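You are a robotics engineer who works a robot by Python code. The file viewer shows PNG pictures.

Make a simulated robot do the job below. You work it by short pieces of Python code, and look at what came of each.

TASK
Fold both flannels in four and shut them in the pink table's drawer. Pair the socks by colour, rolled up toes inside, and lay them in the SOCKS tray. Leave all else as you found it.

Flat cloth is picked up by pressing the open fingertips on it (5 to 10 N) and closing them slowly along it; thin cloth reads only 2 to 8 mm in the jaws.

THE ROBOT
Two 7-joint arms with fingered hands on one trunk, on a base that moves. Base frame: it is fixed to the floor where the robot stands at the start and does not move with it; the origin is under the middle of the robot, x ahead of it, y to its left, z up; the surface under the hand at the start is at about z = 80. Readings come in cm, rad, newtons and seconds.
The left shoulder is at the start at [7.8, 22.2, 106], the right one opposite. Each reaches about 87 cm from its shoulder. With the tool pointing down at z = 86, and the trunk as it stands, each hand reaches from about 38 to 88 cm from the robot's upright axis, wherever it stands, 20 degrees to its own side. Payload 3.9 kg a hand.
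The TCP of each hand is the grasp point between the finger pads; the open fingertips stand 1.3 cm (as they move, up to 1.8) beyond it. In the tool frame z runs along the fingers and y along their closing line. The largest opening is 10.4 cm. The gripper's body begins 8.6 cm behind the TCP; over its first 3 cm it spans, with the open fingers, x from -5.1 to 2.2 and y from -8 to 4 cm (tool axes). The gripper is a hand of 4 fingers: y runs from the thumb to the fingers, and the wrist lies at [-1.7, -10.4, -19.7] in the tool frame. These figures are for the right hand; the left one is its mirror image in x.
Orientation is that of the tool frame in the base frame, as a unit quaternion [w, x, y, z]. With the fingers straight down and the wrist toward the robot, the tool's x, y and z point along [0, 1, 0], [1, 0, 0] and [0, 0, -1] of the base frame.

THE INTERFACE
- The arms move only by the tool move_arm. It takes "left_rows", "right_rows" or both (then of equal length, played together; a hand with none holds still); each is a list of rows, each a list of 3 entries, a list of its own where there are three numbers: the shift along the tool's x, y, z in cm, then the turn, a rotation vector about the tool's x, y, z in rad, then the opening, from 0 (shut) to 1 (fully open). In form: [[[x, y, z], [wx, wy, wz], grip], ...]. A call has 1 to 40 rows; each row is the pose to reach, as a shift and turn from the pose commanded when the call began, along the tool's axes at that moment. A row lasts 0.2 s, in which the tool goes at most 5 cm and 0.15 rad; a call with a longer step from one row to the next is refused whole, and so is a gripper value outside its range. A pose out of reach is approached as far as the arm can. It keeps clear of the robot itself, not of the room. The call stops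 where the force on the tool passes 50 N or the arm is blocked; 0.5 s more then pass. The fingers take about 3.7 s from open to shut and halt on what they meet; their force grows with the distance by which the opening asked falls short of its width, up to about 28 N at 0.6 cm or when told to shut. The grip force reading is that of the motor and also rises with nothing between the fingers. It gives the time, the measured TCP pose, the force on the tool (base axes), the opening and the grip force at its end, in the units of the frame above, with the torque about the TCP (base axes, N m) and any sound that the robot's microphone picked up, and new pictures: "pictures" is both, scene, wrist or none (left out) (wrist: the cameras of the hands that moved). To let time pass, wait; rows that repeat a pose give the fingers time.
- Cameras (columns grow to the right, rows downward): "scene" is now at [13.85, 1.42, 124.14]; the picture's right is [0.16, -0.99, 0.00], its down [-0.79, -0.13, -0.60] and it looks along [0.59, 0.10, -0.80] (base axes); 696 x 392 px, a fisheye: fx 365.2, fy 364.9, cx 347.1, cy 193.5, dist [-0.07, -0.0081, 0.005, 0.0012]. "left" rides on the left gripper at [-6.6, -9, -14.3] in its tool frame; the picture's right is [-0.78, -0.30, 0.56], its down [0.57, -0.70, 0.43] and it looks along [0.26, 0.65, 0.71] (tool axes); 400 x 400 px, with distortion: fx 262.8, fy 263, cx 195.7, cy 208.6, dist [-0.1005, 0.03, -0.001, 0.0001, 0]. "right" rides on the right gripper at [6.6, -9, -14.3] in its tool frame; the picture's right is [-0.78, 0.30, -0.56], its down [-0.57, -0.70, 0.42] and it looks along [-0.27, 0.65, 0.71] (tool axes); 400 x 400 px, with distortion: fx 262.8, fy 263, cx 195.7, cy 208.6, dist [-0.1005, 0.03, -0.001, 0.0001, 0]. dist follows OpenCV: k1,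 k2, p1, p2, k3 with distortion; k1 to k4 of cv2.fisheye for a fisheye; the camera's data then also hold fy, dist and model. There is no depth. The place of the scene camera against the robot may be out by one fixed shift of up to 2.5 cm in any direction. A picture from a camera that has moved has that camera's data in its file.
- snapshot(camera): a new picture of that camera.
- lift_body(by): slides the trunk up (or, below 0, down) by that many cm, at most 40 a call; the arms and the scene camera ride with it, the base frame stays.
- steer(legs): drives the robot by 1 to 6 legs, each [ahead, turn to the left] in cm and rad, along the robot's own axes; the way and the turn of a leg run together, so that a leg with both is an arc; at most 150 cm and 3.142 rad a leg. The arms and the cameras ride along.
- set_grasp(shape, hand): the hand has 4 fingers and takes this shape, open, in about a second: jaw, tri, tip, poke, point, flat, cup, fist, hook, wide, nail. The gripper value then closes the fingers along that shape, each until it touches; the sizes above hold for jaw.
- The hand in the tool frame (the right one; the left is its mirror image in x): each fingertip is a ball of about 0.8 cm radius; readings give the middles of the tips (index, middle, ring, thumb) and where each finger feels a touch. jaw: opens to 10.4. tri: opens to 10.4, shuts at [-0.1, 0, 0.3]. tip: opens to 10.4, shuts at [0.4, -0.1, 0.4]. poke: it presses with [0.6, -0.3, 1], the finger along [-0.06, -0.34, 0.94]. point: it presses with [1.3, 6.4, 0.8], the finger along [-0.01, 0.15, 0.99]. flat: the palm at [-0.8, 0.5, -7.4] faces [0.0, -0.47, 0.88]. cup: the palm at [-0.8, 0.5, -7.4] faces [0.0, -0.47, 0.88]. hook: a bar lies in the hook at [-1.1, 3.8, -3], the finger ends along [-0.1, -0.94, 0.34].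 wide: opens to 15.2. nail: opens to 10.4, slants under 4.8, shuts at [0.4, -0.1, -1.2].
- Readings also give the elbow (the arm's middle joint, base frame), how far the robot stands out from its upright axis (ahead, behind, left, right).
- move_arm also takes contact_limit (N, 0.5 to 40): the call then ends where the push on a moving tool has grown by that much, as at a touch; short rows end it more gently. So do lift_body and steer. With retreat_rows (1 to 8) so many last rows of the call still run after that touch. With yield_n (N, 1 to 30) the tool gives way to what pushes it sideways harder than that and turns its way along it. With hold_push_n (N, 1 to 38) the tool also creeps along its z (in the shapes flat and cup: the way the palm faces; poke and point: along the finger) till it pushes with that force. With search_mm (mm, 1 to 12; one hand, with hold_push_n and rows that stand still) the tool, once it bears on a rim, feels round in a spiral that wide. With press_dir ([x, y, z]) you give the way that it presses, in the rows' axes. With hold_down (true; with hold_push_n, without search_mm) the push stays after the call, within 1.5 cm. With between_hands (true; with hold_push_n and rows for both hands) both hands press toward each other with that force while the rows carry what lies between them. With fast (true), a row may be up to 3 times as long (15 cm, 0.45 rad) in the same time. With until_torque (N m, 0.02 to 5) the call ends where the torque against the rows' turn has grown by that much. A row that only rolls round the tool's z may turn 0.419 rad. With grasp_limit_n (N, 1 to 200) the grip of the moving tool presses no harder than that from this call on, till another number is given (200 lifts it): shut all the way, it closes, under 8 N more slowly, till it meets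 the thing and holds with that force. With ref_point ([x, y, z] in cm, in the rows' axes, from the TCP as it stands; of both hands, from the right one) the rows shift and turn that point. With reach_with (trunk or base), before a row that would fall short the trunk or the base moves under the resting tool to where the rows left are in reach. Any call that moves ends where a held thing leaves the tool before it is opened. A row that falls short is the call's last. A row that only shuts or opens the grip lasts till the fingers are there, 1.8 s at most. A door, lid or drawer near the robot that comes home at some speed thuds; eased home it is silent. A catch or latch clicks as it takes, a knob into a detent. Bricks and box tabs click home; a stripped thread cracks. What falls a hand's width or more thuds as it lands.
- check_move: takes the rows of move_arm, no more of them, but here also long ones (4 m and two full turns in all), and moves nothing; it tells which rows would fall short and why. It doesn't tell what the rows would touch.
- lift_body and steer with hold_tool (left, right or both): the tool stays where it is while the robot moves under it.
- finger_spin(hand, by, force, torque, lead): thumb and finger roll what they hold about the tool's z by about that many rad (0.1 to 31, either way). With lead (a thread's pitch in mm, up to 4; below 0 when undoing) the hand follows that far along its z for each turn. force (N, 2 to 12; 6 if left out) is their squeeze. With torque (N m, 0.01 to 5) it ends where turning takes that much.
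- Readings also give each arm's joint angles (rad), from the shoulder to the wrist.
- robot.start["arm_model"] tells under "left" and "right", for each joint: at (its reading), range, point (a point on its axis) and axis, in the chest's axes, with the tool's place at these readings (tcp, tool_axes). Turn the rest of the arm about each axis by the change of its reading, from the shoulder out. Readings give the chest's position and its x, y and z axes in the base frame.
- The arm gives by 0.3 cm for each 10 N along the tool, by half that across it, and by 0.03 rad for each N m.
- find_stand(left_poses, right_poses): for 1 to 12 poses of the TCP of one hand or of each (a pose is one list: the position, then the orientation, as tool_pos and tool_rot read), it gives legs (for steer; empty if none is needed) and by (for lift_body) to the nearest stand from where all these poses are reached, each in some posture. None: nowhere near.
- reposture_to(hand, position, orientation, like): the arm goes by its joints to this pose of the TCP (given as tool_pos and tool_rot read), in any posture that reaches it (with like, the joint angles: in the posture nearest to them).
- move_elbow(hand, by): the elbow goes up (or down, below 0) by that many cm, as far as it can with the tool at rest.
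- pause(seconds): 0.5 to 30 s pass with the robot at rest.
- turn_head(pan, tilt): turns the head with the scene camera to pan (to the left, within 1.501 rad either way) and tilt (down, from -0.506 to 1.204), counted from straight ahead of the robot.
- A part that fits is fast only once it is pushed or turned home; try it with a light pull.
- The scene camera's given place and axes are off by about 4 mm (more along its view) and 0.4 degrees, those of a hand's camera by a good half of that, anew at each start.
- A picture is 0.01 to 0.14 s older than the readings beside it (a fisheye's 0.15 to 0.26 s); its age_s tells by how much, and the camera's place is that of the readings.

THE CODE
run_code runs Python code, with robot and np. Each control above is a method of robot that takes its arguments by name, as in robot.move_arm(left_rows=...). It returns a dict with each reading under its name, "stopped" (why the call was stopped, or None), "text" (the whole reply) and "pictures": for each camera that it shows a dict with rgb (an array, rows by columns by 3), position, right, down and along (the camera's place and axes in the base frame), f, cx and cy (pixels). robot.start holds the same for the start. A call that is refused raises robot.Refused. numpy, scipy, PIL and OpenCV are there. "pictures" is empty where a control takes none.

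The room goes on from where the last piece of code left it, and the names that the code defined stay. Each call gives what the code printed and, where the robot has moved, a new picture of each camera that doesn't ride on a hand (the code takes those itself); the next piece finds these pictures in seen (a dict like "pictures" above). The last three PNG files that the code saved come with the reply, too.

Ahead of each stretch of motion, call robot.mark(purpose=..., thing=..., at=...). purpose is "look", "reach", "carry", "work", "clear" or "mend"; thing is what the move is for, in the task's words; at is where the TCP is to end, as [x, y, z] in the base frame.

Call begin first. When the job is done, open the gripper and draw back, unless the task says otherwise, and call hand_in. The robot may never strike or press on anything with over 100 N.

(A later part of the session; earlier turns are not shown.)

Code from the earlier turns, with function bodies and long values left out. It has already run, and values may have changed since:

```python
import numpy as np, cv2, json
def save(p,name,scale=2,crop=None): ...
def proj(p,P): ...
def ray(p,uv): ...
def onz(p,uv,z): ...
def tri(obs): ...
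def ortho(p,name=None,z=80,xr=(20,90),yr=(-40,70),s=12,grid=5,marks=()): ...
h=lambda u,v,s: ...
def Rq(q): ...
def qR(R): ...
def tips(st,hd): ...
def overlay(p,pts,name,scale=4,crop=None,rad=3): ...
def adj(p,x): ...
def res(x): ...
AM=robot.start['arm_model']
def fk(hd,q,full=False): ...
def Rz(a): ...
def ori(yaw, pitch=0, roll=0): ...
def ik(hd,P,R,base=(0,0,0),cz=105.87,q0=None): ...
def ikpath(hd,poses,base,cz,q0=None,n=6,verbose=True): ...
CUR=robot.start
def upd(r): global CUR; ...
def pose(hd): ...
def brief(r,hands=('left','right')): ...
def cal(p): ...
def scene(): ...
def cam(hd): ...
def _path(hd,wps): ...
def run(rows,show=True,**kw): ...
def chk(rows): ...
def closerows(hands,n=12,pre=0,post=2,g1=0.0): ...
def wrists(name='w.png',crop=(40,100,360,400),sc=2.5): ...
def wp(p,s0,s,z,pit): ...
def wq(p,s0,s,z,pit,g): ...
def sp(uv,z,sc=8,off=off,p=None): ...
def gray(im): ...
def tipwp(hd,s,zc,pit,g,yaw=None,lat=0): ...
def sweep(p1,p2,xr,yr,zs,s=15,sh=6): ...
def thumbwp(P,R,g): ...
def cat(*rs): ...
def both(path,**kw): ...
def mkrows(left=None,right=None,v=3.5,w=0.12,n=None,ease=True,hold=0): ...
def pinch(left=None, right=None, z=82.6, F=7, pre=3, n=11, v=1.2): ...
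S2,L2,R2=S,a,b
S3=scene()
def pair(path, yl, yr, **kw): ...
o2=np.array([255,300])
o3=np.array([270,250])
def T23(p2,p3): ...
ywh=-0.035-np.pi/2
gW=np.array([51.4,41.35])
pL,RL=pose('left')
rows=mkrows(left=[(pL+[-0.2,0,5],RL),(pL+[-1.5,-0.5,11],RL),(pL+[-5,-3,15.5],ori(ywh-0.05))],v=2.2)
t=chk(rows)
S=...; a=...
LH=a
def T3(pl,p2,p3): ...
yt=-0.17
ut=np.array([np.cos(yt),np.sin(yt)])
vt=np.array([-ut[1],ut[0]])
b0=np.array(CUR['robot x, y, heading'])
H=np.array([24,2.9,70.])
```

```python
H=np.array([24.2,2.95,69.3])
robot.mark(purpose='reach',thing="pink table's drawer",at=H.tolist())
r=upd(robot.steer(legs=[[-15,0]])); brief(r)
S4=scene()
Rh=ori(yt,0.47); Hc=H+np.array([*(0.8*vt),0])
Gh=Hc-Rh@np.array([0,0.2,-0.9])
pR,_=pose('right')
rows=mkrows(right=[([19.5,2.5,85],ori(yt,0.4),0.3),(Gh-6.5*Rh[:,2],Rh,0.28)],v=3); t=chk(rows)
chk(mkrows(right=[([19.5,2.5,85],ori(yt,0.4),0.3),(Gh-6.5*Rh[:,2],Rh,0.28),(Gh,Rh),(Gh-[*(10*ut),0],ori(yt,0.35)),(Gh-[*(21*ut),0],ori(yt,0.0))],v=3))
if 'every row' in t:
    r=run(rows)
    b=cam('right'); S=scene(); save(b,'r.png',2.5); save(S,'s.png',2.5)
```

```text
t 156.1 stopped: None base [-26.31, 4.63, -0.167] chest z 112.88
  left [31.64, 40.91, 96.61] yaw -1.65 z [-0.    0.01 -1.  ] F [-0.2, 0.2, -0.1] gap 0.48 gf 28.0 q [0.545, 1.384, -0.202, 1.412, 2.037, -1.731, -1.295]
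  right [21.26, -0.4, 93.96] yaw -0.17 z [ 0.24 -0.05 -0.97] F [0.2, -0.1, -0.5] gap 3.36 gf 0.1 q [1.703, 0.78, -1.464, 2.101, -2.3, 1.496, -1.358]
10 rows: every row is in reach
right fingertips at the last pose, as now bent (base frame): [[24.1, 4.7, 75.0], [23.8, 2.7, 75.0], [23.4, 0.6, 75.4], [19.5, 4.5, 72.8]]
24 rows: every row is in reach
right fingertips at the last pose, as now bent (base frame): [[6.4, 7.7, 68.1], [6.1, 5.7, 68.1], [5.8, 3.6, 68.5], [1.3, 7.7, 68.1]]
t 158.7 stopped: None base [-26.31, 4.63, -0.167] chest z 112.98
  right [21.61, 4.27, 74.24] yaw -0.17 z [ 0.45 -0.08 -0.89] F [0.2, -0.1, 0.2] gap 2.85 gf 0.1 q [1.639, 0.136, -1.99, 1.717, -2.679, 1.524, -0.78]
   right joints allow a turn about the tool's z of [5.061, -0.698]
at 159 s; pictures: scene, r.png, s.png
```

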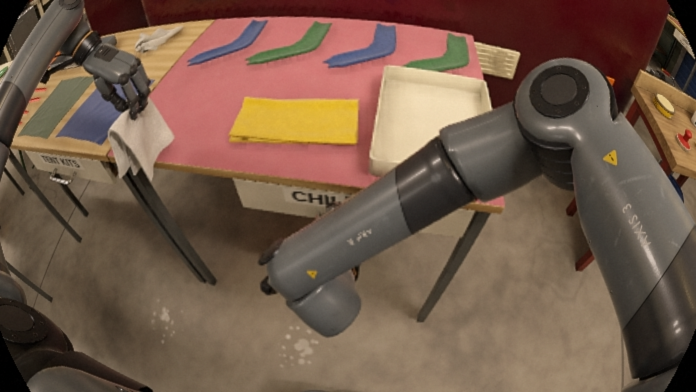

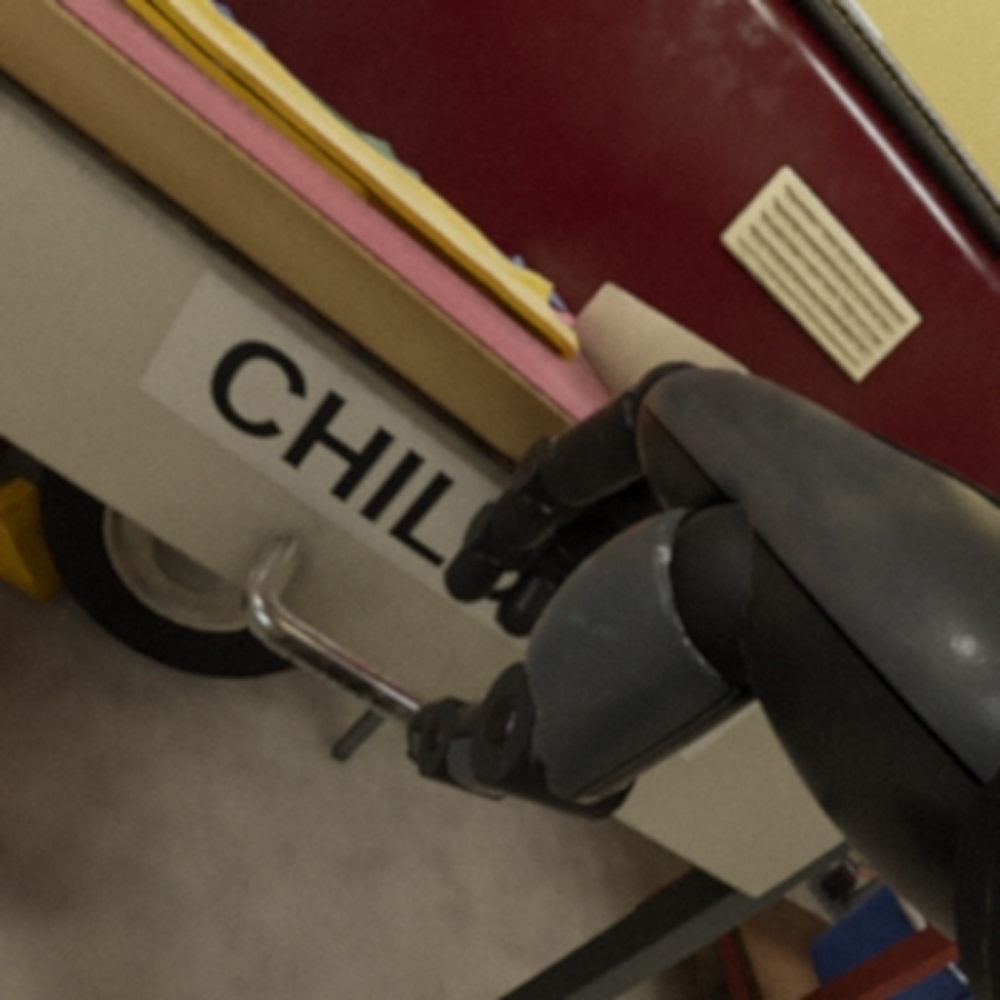

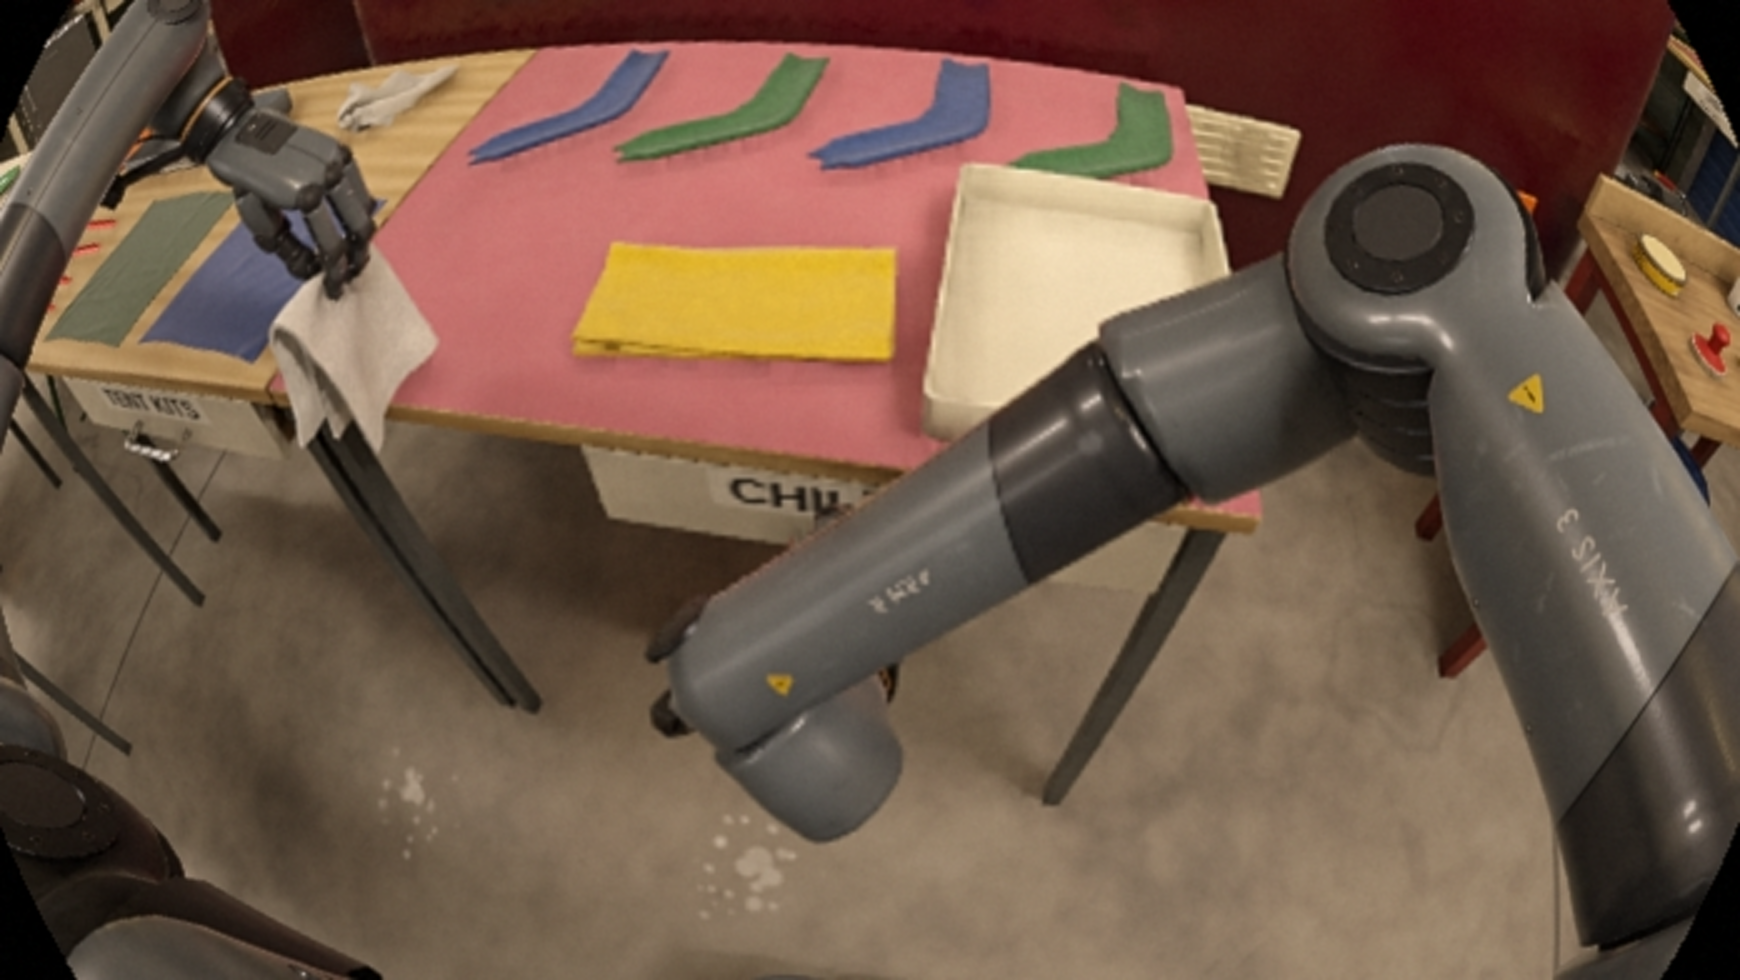

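```python
X,e=tri([(b,h(252,617,2.5)),(LH,h(590,246,2)),(S2,np.array(h(158,380,7))+o2),(S3,np.array(h(210,350,7))+o3)]); print(X,e)
print('root',tri([(b,h(286,545,2.5)),(S2,np.array(h(192,215,7))+o2),(S3,np.array(h(236,215,7))+o3)]))
for uv in [(300,650),(400,703)]:
    print([onz(b,h(*uv,2.5),z).round(2) for z in (69.0,69.5,70)])
print('front BR',tri([(b,h(757,897,2.5)),(S3,h(1155,762,2.5))]))
overlay(b,[H+np.array([*(k*vt),0]) for k in range(-6,7)],'r.png',4,(40,150,260,330))
```

```text
[25.25  8.9  69.18] [0.13, 0.26, 0.15, 0.05]
root (array([28.98,  8.47, 69.52]), [0.14, 0.09, 0.05])
[array([24.82,  7.11, 69.  ]), array([24.23,  7.33, 69.5 ]), array([23.64,  7.55, 70.  ])]
[array([24.52,  3.17, 69.  ]), array([23.94,  3.52, 69.5 ]), array([23.36,  3.88, 70.  ])]
front BR (array([ 24.27, -21.  ,  66.8 ]), [0.02, 0.02])
at 159 s; pictures: r.png
```

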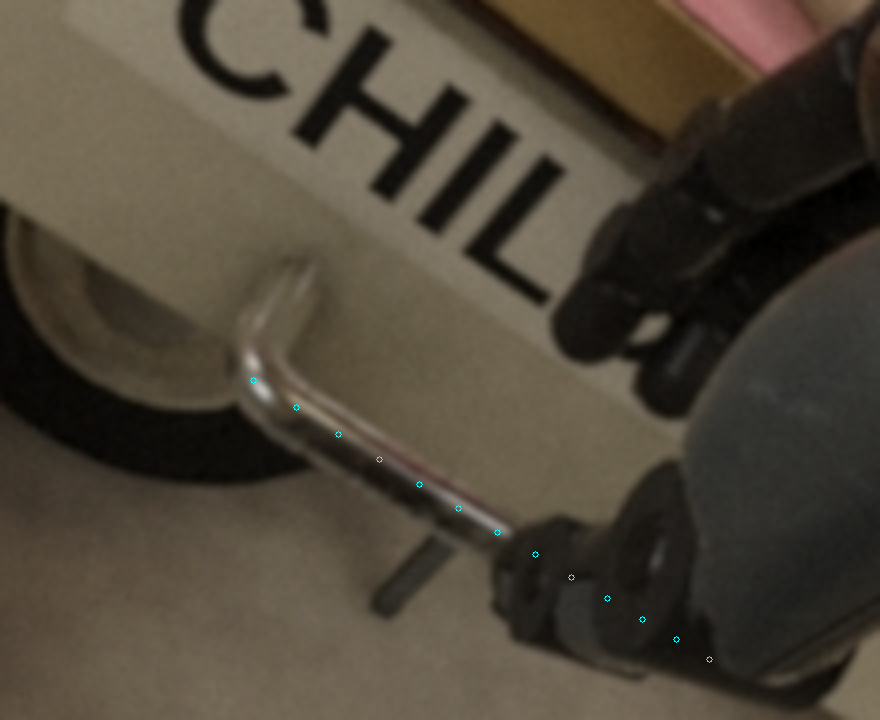

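```python
H=np.array([24.2,2.95,69.25]); Hc=H+np.array([*(0.8*vt),0]); Gh=Hc-Rh@np.array([0,0.15,-0.8])
r=run(mkrows(right=[(Gh,Rh,0.28)],v=1.0,ease=False),contact_limit=6)
if not r['stopped']:
    r=run({'right_rows':[[[0,0,0],[0,0,0],0.0]]}); print(r['text'][:1500])
b=cam('right'); save(b,'r.png',2.5)
```

```text
t 164.7 stopped: stopped in row 7 (right hand): the force on the tool changed by as much as was asked; the commanded pose now lies on the row's line, as far along as the tool got base [-26.31, 4.63, -0.167] chest z 112.96
  right [24.08, 3.77, 68.99] yaw -0.17 z [ 0.45 -0.08 -0.89] F [-2.7, 1.0, -0.9] gap 2.73 gf 0.0 q [1.527, 0.066, -2.061, 1.517, -2.751, 1.424, -0.775]
   right_touch [None, [-1.17, 4.25, -0.2], None, None]
   right joints allow a turn about the tool's z of [5.236, -0.524]
   stopped in row 7 (right hand) the force on the tool changed by as much as was asked; the commanded pose now lies on the row's line, as far along as the tool got
at 165 s; pictures: scene, r.png
```

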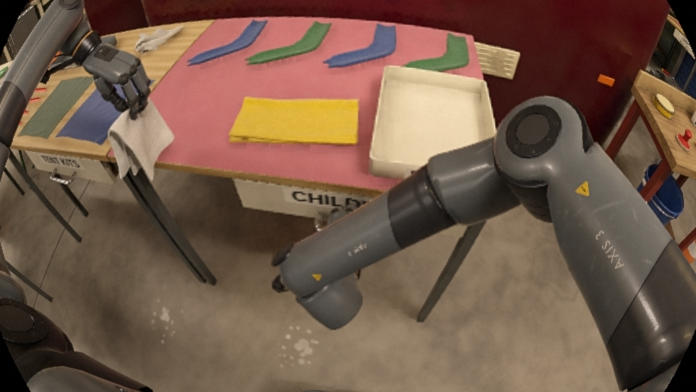

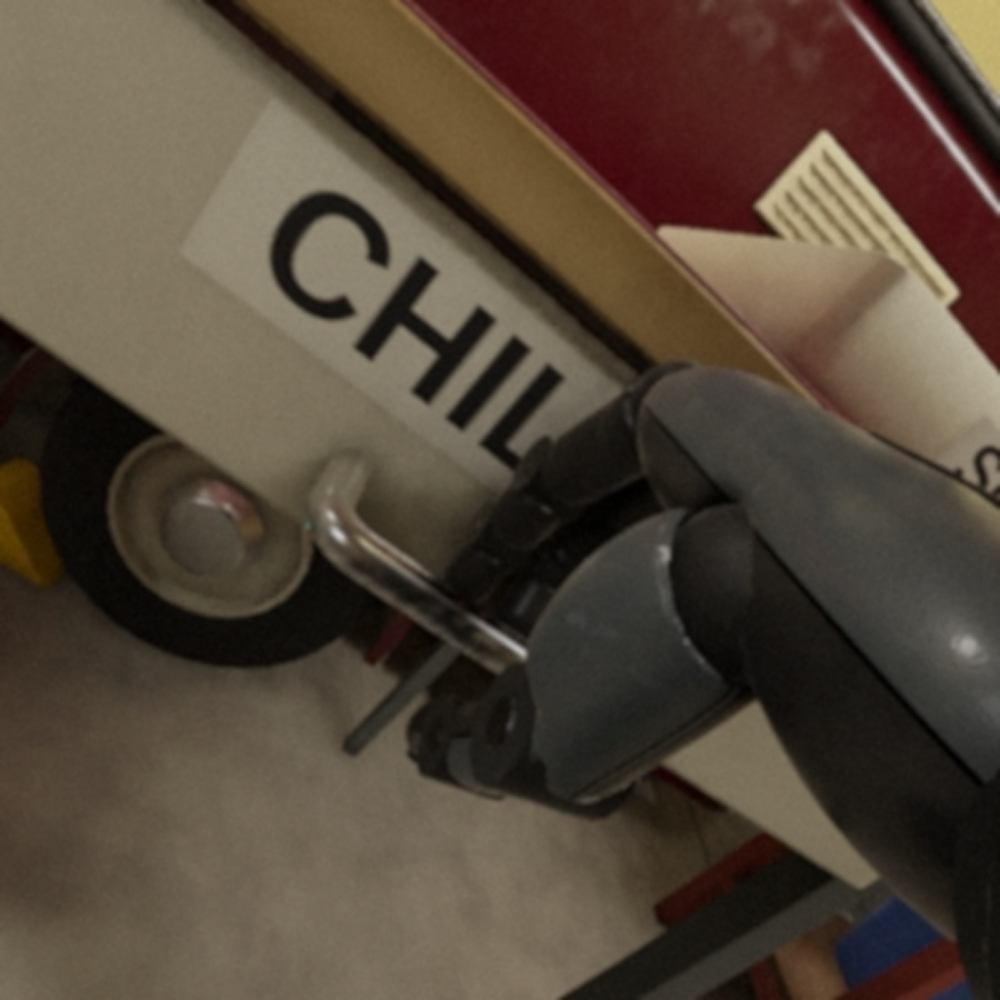

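```python
pR,_=pose('right')
r=run(mkrows(right=[(pR+[0.0,0,-0.6],Rh,0.0)],n=6,ease=False,hold=2),contact_limit=25); print(r['right_fingertips'])
b=cam('right'); save(b,'r.png',2.5)
```

```text
t 168.3 stopped: None base [-26.31, 4.63, -0.167] chest z 112.98
  right [24.15, 3.76, 68.19] yaw -0.16 z [ 0.44 -0.07 -0.89] F [-2.5, 0.8, 0.2] gap 0.36 gf 28.0 q [1.517, 0.065, -2.072, 1.503, -2.758, 1.4, -0.777]
   left_mean force [-0.13, -0.02, -0.01]
   right_mean force [-2.99, 0.96, 0.17]
   right_touch [[0.99, 0.97, -1.2], None, [-3.1, 0.82, -1.01], [0.15, 0.1, -0.52]]
   right joints allow a turn about the tool's z of [5.236, -0.524]
[[0.68, 0.58, 0.14], [-1.07, 0.53, 0.15], [-3.05, 0.51, 0.01], [0.02, -0.26, -0.06]]
at 168 s; pictures: scene, r.png
```

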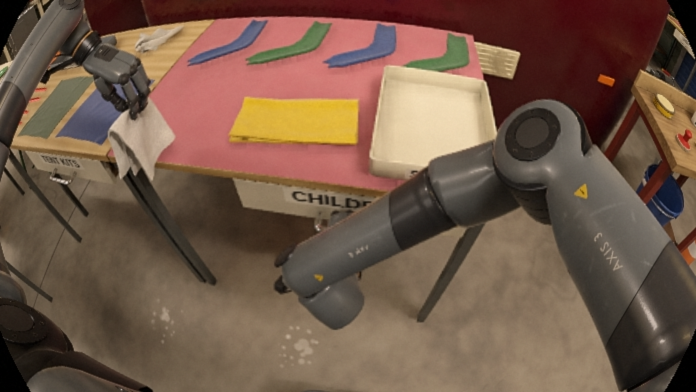

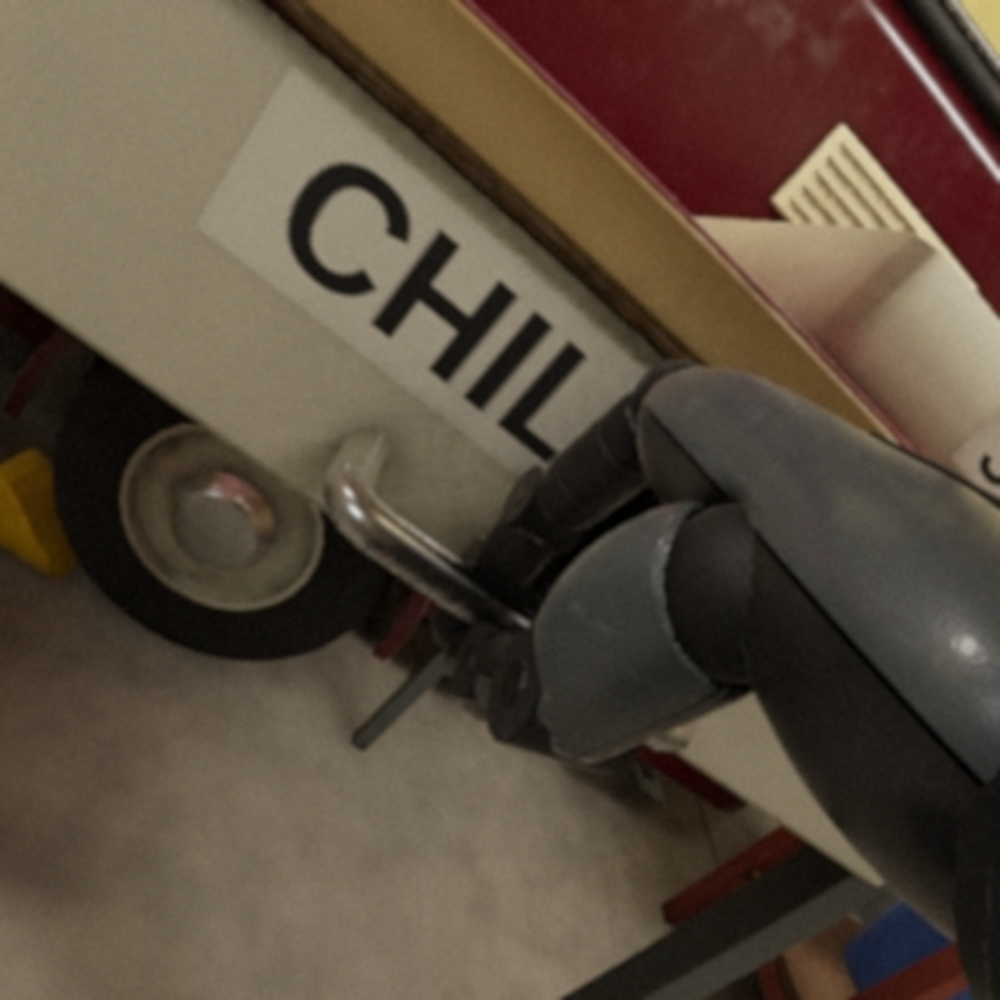

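```python
pR,RR=pose('right'); bt=np.array([0,0.3,-1.4]); B0=pR+RR@bt
def barwp(d,pit): 
    R=ori(yt,pit); return (B0-np.array([*(d*ut),0])-R@bt,R,0.0)
robot.mark(purpose='work',thing="pink table's drawer",at=barwp(21.5,0.05)[0].round(1).tolist())
r=run(mkrows(right=[barwp(4,0.46),barwp(15,0.28)],v=1.3))
if not r['stopped']:
    r=run(mkrows(right=[barwp(21.5,0.08)],v=1.0,ease=False),contact_limit=15)
S=scene(); save(S,'s.png',2.5); b=cam('right'); save(b,'r.png',2)
```

```text
t 171.6 stopped: None base [-26.31, 4.63, -0.167] chest z 113.0
  right [10.04, 6.04, 68.17] yaw -0.18 z [ 0.28 -0.05 -0.96] F [11.6, -2.5, -0.2] gap 0.12 gf 27.7 q [1.485, 0.019, -2.002, 1.773, -2.634, 1.609, -0.709]
   right_touch [[0.93, 1.13, -1.22], None, [-3.13, 1.07, -0.91], None]
   right joints allow a turn about the tool's z of [5.061, -0.873]
t 175.2 stopped: None base [-26.31, 4.63, -0.167] chest z 112.88
  right [2.35, 7.39, 68.21] yaw -0.17 z [ 0.08 -0.01 -1.  ] F [11.0, -5.6, -0.9] gap 0.09 gf 28.2 q [1.443, 0.033, -1.93, 1.885, -2.52, 1.592, -0.724]
   right_touch [[0.9, 1.17, -1.23], None, [-3.12, 1.19, -0.95], None]
   right joints allow a turn about the tool's z of [5.061, -0.873]
at 176 s; pictures: scene, s.png, r.png
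```

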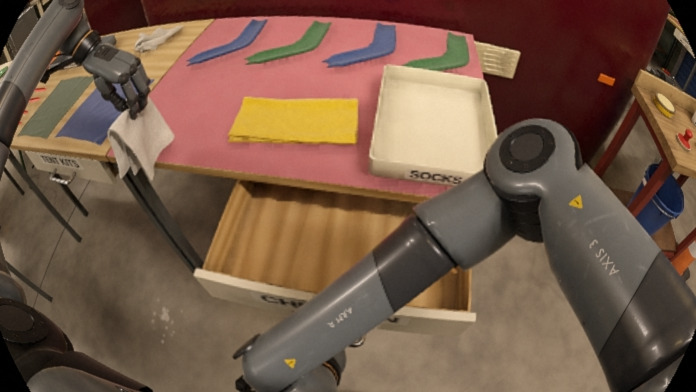

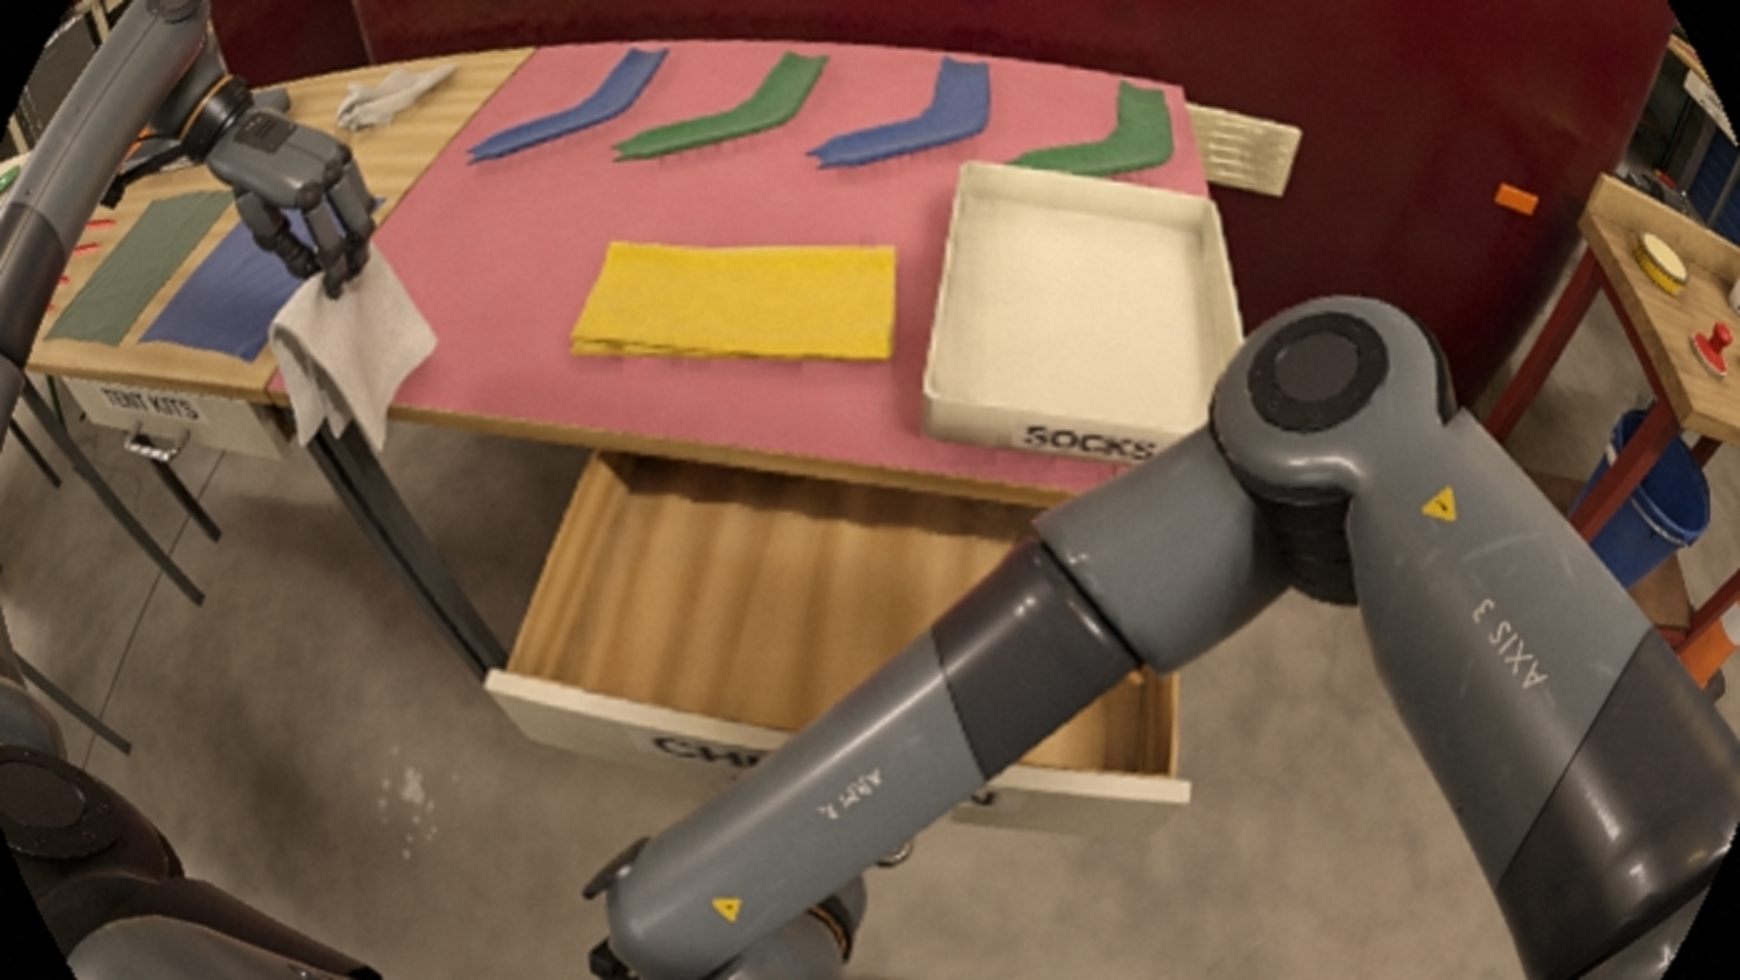

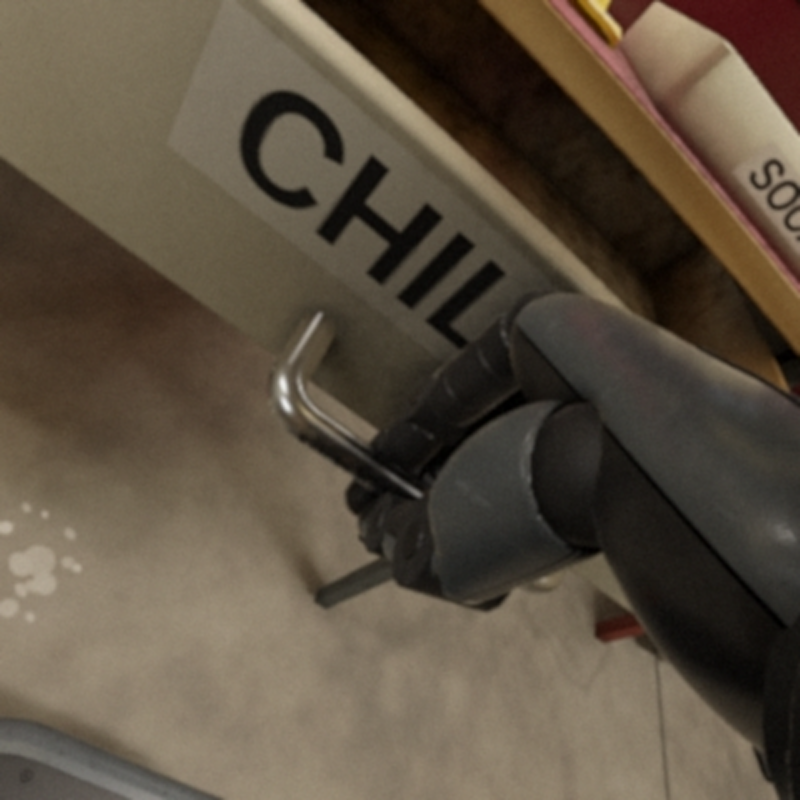

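```python
pR,RR=pose('right'); B1=pR+RR@bt; print(B1)
R2_=ori(yt,0.27); G2=B1-R2_@np.array([0,0.1,-1.2])
rows1=mkrows(right=[(G2,R2_,0.2)],n=5,ease=False); chk(rows1)
bs=np.array(CUR['robot x, y, heading'])
def rf(x,y,z): return np.array([*(bs[:2]+x*ut+y*vt),z])
yl=yt-np.pi/2
chk(mkrows(right=[(G2,R2_,0.2),(G2-4.5*R2_[:,2],R2_,0.2),(G2+[0,-4,12],ori(yt,0.15)),(rf(31,-26,86),ori(yt+0.1,0.1))],left=[(None,),(None,),(None,),(rf(42,15,88),ori(yl,-0.3))]))
# drawer geometry from the head picture
for nm,uv,z in [('front top-left',(487,684),76.8),('front inner-left',(497,670),76.8),('front top-right',(1190,802),76.8),('front inner-right',(1190,782),76.8),('left wall top near',(508,668),76.3),('left wall top far',(597,453),76.3),('right wall top',(1180,700),76.3),('floor left far',(630,492),68),('floor right',(1140,690),68)]:
    P=onz(S,h(*uv,2.5),z); print(nm,((P[:2]-bs[:2])@ut).round(1),((P[:2]-bs[:2])@vt).round(1))
print('table edge',(np.array([31.6,28.5])-bs[:2])@ut,'handle',(B1[:2]-bs[:2])@ut,(H[:2]-bs[:2])@vt)
```

```text
[ 2.53935822  7.36030567 69.62889454]
5 rows: every row is in reach
right fingertips at the last pose, as now bent (base frame): [[2.9, 8.2, 68.6], [2.4, 6.5, 68.6], [2.2, 4.6, 68.8], [2.0, 7.6, 68.7]]
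26 rows: right hand would fall short: row 6, 7, 8, 9, 10, 11, 12, 13, 14, 15, 16, 17, 18, 19, 20, 21, 22, 23, 24, 25, 26 (row 6: the arm would meet the robot's body; short by 1.1 cm and 0.017 rad; the last pose is in reach with the trunk moved by 10.0 cm; with reach_with the robot looks for a place from which the rows are in reach)
left fingertips at the last pose, as now bent (base frame): [[16.5, 11.5, 87.3], [18.4, 11.2, 87.3], [20.3, 11.4, 87.8], [17.5, 13.0, 88.2]]
right fingertips at the last pose, as now bent (base frame): [[0.1, -25.3, 85.8], [-0.3, -27.1, 85.9], [-0.2, -29.0, 86.0], [-0.7, -26.1, 86.0]]
front top-left 33.0 30.4
front inner-left 34.2 30.0
front top-right 32.8 -16.5
front inner-right 34.2 -16.5
left wall top near 34.8 29.5
left wall top far 53.9 29.2
right wall top 40.2 -15.7
floor left far 56.3 29.0
floor right 44.6 -15.0
table edge 53.036831179503466 handle 27.971568471087938 6.889618042965907
at 176 s; pictures: scene
```

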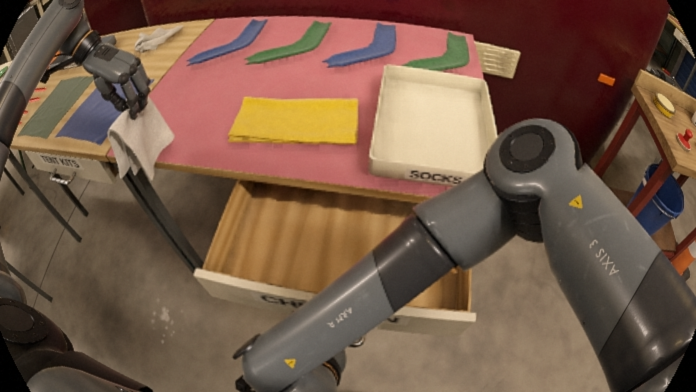

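```python
for pit in (0.22,0.17,0.12):
    R2_=ori(yt,pit); G2=B1-R2_@np.array([0,0.15,-1.2])
    print(pit)
    chk(mkrows(right=[(G2,R2_,0.19),(G2+[-0.3,0,3.5],R2_,0.19),(G2+[-0.6,-3,10],ori(yt,0.05)),(rf(33,-24,87),ori(yt+0.1,0.1))]))
```

```text
0.22
18 rows: right hand would fall short: row 5, 6, 7, 8, 9, 10, 11, 12, 13, 14, 15, 16, 17, 18 (row 5: the arm would meet the robot's body; short by 2.6 cm and 0.052 rad; the last pose is in reach with the trunk moved by 10.0 cm; with reach_with the robot looks for a place from which the rows are in reach)
right fingertips at the last pose, as now bent (base frame): [[2.4, -23.7, 86.8], [2.0, -25.5, 86.9], [2.1, -27.4, 87.0], [1.6, -24.5, 87.1]]
0.17
18 rows: right hand would fall short: row 5, 6, 7, 8, 9, 10, 11, 12, 13, 14, 15, 16, 17, 18 (row 5: the arm would meet the robot's body; short by 3.3 cm and 0.052 rad; the last pose is in reach with the trunk moved by 10.0 cm; with reach_with the robot looks for a place from which the rows are in reach)
right fingertips at the last pose, as now bent (base frame): [[2.4, -23.7, 86.8], [2.0, -25.5, 86.9], [2.1, -27.4, 87.0], [1.6, -24.5, 87.1]]
0.12
18 rows: right hand would fall short: row 4, 5, 6, 7, 8, 9, 10, 11, 12, 13, 14, 15, 16, 17, 18 (row 4: the arm would meet the robot's body; short by 0.7 cm and 0.0 rad; the last pose is in reach with the trunk moved by 10.0 cm; with reach_with the robot looks for a place from which the rows are in reach)
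right fingertips at the last pose, as now bent (base frame): [[2.4, -23.7, 86.8], [2.0, -25.5, 86.9], [2.1, -27.4, 87.0], [1.6, -24.5, 87.1]]
at 176 s; pictures: scene
```

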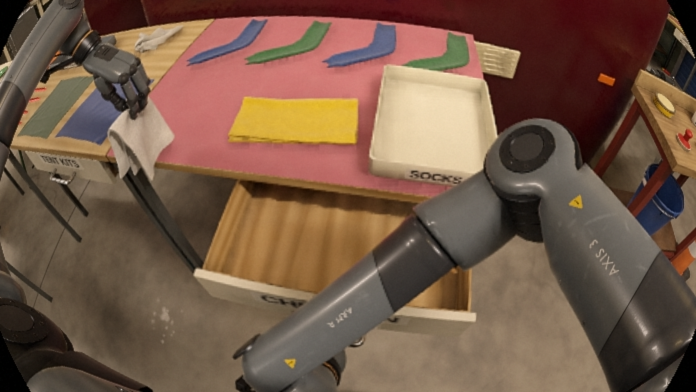

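```python
R2_=ori(yt,0.17); G2=B1-R2_@np.array([0,0.15,-1.2])
for dz in (3.0,3.5):
  for yy in (0,0.25):
    path=[(G2,R2_,0.19),(G2+[*(-0.3*ut),dz],R2_,0.19),(G2+[*(-0.8*ut-8*vt),dz+0.3],ori(yt+yy,0.12)),(G2+[*(-0.8*ut-20*vt),dz+4],ori(yt+yy,0.1)),(rf(33,-25,87),ori(yt+0.1,0.1))]
    print(dz,yy); chk(mkrows(right=path))
```

```text
3.0 0
18 rows: right hand would fall short: row 9, 10, 11, 12, 13, 14, 15, 16, 17, 18 (row 9: the arm would meet the robot's body; short by 1.8 cm and 0.0 rad; the last pose is in reach with the trunk moved by 10.0 cm; with reach_with the robot looks for a place from which the rows are in reach)
right fingertips at the last pose, as now bent (base frame): [[2.2, -24.7, 86.8], [1.9, -26.5, 86.9], [1.9, -28.4, 87.0], [1.4, -25.4, 87.1]]
3.0 0.25
18 rows: right hand would fall short: row 8, 9, 10, 11, 12, 13, 14, 15, 16, 17, 18 (row 8: the arm would meet the robot's body; short by 0.6 cm and 0.0 rad; the last pose is in reach with the trunk moved by 10.0 cm; with reach_with the robot looks for a place from which the rows are in reach)
right fingertips at the last pose, as now bent (base frame): [[2.2, -24.7, 86.8], [1.9, -26.5, 86.9], [1.9, -28.4, 87.0], [1.4, -25.4, 87.1]]
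3.5 0
19 rows: right hand would fall short: row 9, 10, 11, 12, 13, 14, 15, 16, 17, 18, 19 (row 9: the arm would meet the robot's body; short by 1.7 cm and 0.0 rad; the last pose is in reach with the trunk moved by 10.0 cm; with reach_with the robot looks for a place from which the rows are in reach)
right fingertips at the last pose, as now bent (base frame): [[2.2, -24.7, 86.8], [1.9, -26.5, 86.9], [1.9, -28.4, 87.0], [1.4, -25.4, 87.1]]
3.5 0.25
19 rows: right hand would fall short: row 9, 10, 11, 12, 13, 14, 15, 16, 17, 18, 19 (row 9: the arm would meet the robot's body; short by 1.8 cm and 0.0 rad; the last pose is in reach with the trunk moved by 10.0 cm; with reach_with the robot looks for a place from which the rows are in reach)
right fingertips at the last pose, as now bent (base frame): [[2.2, -24.7, 86.8], [1.9, -26.5, 86.9], [1.9, -28.4, 87.0], [1.4, -25.4, 87.1]]
at 176 s; pictures: scene
```

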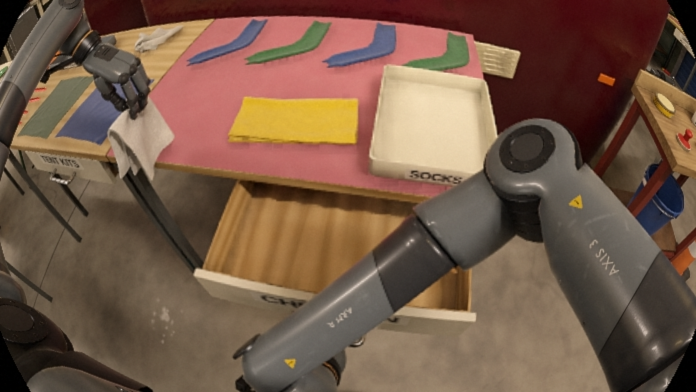

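```python
q=np.array(CUR['right_joint angles']); print(CUR['right_elbow'])
lo,hi=np.array(AM['right']['range']).T
for sgn in (1,-1):
    qq=q.copy(); prev=None
    for i in range(40):
        p,r_,pts,axs=fk('right',qq,True); J=np.vstack([np.cross(axs,p-pts).T/30,axs.T]); n=np.linalg.svd(J)[2][-1]
        if prev is None: n*=sgn*np.sign(n[2])
        else: n*=np.sign(n@prev)
        prev=n; qq=qq+0.05*n
        if (qq<lo).any() or (qq>hi).any(): break
        if i%6==0: print(sgn,qq.round(2),'elbow',(pts[3]+[0,0,112.9]).round(0),'wrist',(pts[5]+[0,0,112.9]).round(0))
pts=[rf(x,y,68) for x in (37,43,49) for y in (-10,-5,0,5,10,15,20,25)]
overlay(S,pts,'s.png',3,(150,130,520,392))
```

```text
[6.81, -14.62, 107.31]
1 [ 1.42  0.05 -1.92  1.89 -2.54  1.61 -0.75] elbow [ 36. -13. 107.] wrist [16.  6. 87.]
1 [ 1.25  0.14 -1.84  1.92 -2.69  1.69 -0.89] elbow [ 36. -17. 104.] wrist [16.  6. 87.]
1 [ 1.09  0.21 -1.75  1.95 -2.84  1.75 -1.04] elbow [ 34. -20. 100.] wrist [16.  6. 87.]
-1 [ 1.47  0.02 -1.94  1.88 -2.5   1.58 -0.7 ] elbow [ 36. -13. 107.] wrist [16.  6. 87.]
-1 [ 1.64 -0.08 -2.01  1.85 -2.36  1.47 -0.57] elbow [ 35.  -9. 111.] wrist [16.  6. 87.]
-1 [ 1.81 -0.19 -2.06  1.83 -2.23  1.35 -0.45] elbow [ 33.  -6. 114.] wrist [16.  6. 87.]
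-1 [ 1.98 -0.31 -2.09  1.81 -2.11  1.22 -0.35] elbow [ 30.  -2. 117.] wrist [16.  6. 87.]
at 176 s; pictures: s.png
```

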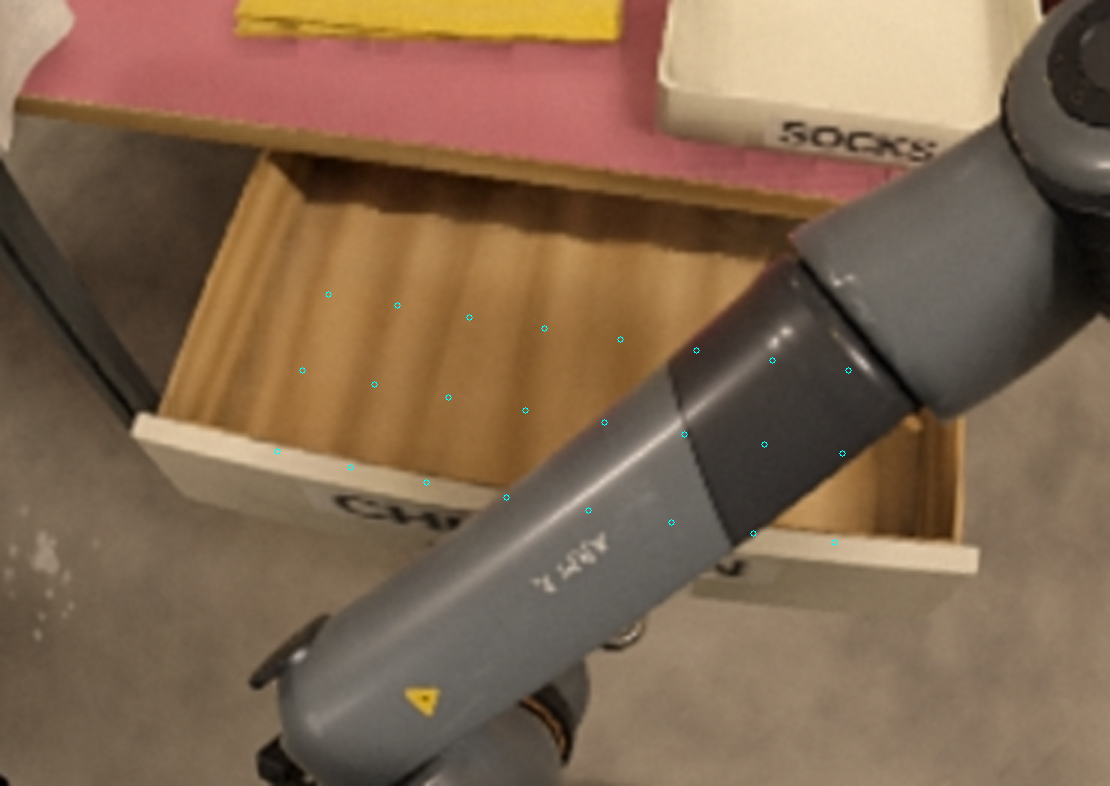

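```python
yl=yt-np.pi/2
p1=[(rf(45,43,91),ori(yl,-0.05),0),(rf(43.7,39,84),ori(yl,-0.15),0),(rf(43.7,32,82),ori(yl,-0.3),0),(rf(43.7,25.5,79.5),ori(yl,-0.42),0)]
p2=[(rf(43.7,21,74.8),ori(yl,-0.48),0),(rf(43.7,17,72.3),ori(yl,-0.5),0),(rf(43.7,13,71.5),ori(yl,-0.5),0)]
t=chk(mkrows(left=p1+p2,v=2.5))
if 'every row' in t:
    robot.mark(purpose='carry',thing='white flannel',at=p2[-1][0].round(1).tolist())
    r=run(mkrows(left=p1,v=2.2))
    a=cam('left'); save(a,'l.png',2); S=scene(); save(S,'s.png',5,(130,120,390,330))
```

```text
24 rows: every row is in reach
left fingertips at the last pose, as now bent (base frame): [[17.9, 9.4, 70.7], [19.7, 9.1, 70.7], [21.7, 9.2, 71.3], [18.9, 10.7, 71.8]]
t 180.4 stopped: None base [-26.31, 4.63, -0.167] chest z 112.98
  left [20.91, 22.46, 79.61] yaw -1.74 z [ 0.07  0.4  -0.91] F [-0.1, 0.2, -0.1] gap 0.45 gf 27.2 q [0.387, 1.227, -0.614, 2.196, 1.339, -1.395, -0.689]
   right_touch [[0.9, 1.2, -1.3], None, [-3.06, 1.21, -1.27], None]
   left joints allow a turn about the tool's z of [2.967, -2.793]
at 181 s; pictures: scene, l.png, s.png
```

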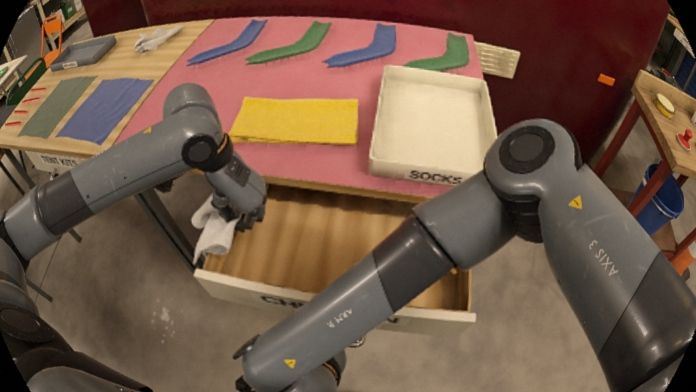

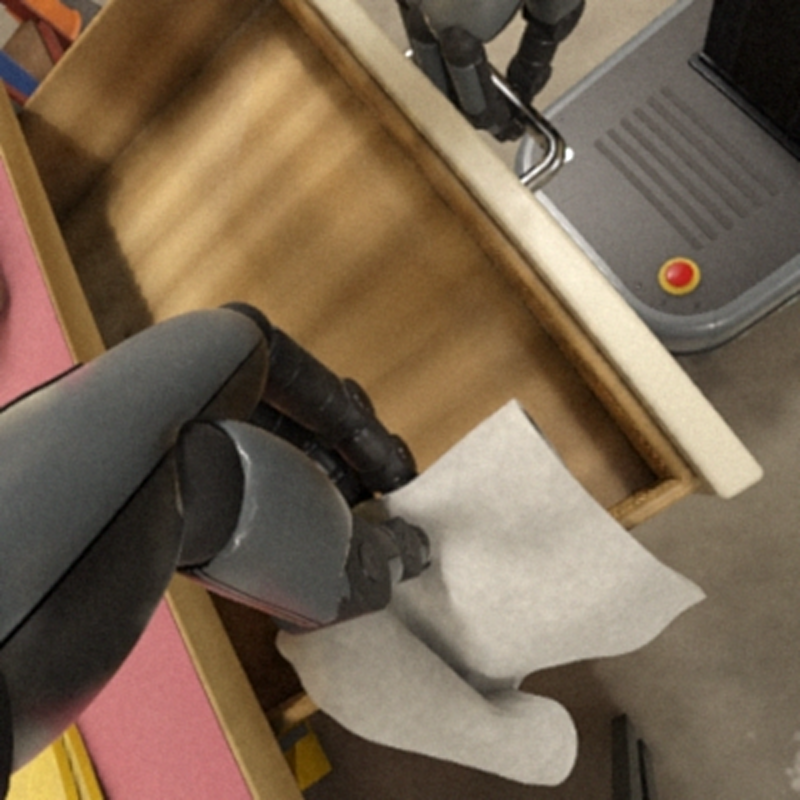

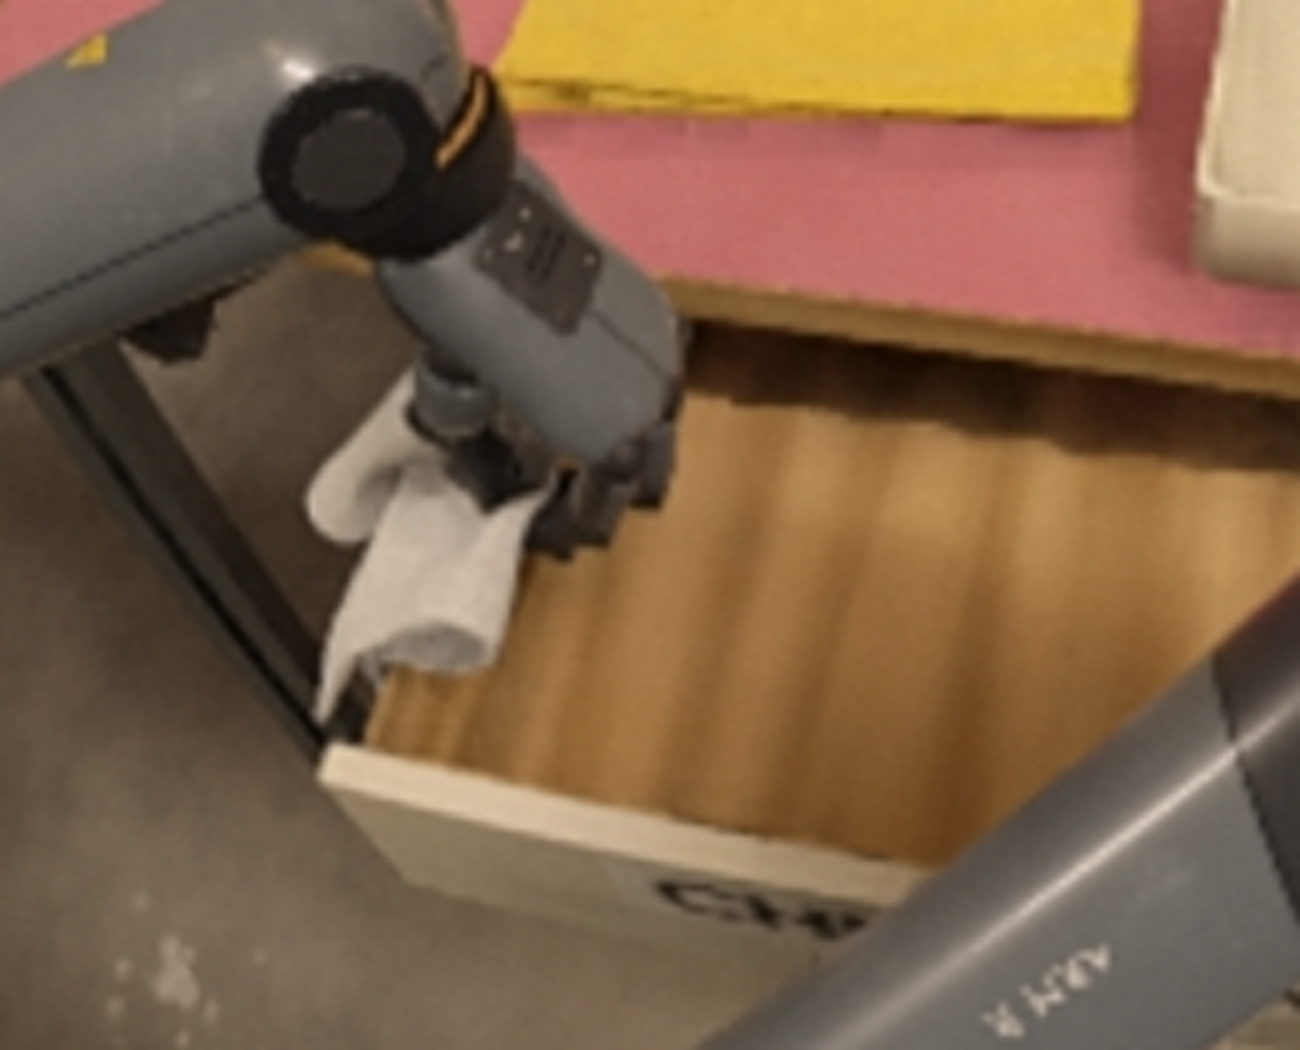

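```python
def rfi(P): return np.array([(P[:2]-bs[:2])@ut,(P[:2]-bs[:2])@vt,P[2]]).round(1)
print('front corner',rfi(tri([(a,h(765,473,2)),(S,np.array(h(318,776,5))+[130,120])])[0]),rfi(tri([(a,h(723,498,2)),(S,np.array(h(330,745,5))+[130,120])])[0]))
for z in (75,75.5,76): print('wall tops',z,rfi(onz(a,h(30,103,2),z)),rfi(onz(a,h(660,503,2),z)))
for z in (67,68,69): print('floor',z,rfi(onz(a,h(65,212,2),z)),rfi(onz(a,h(190,90,2),z)),rfi(onz(a,h(560,360,2),z)))
p2=[(rf(43.7,21.5,75.5),ori(yl,-0.48),0),(rf(43.7,17.5,72.5),ori(yl,-0.5),0),(rf(43.7,13,71.8),ori(yl,-0.5),0)]
r=run(mkrows(left=p2,v=1.3))
a=cam('left'); save(a,'l.png',2); S=scene(); save(S,'s.png',5,(170,140,430,330))
```

```text
front corner [32.8 30.6 76.8] [34.2 30.6 76.4]
wall tops 75 [ 54.6 -17.   75. ] [36.  29.7 75. ]
wall tops 75.5 [ 54.2 -15.9  75.5] [36.  29.7 75.5]
wall tops 76 [ 53.8 -14.9  76. ] [36.  29.6 76. ]
floor 67 [ 62.2 -17.4  67. ] [ 45.5 -15.8  67. ] [35.4 21.4 67. ]
floor 68 [ 61.3 -15.8  68. ] [ 45.2 -14.3  68. ] [35.5 21.6 68. ]
floor 69 [ 60.5 -14.3  69. ] [ 44.9 -12.8  69. ] [35.5 21.8 69. ]
t 183.9 stopped: None base [-26.31, 4.63, -0.167] chest z 112.98
  left [18.94, 9.98, 71.76] yaw -1.74 z [ 0.08  0.47 -0.88] F [-0.2, 0.3, -0.2] gap 0.45 gf 27.7 q [0.546, 0.806, -0.974, 2.019, 0.953, -1.45, -0.447]
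   right_touch [[0.85, 1.19, -1.29], None, [-3.01, 1.2, -1.18], None]
   left joints allow a turn about the tool's z of [3.142, -1.571]
at 184 s; pictures: scene, l.png, s.png
```

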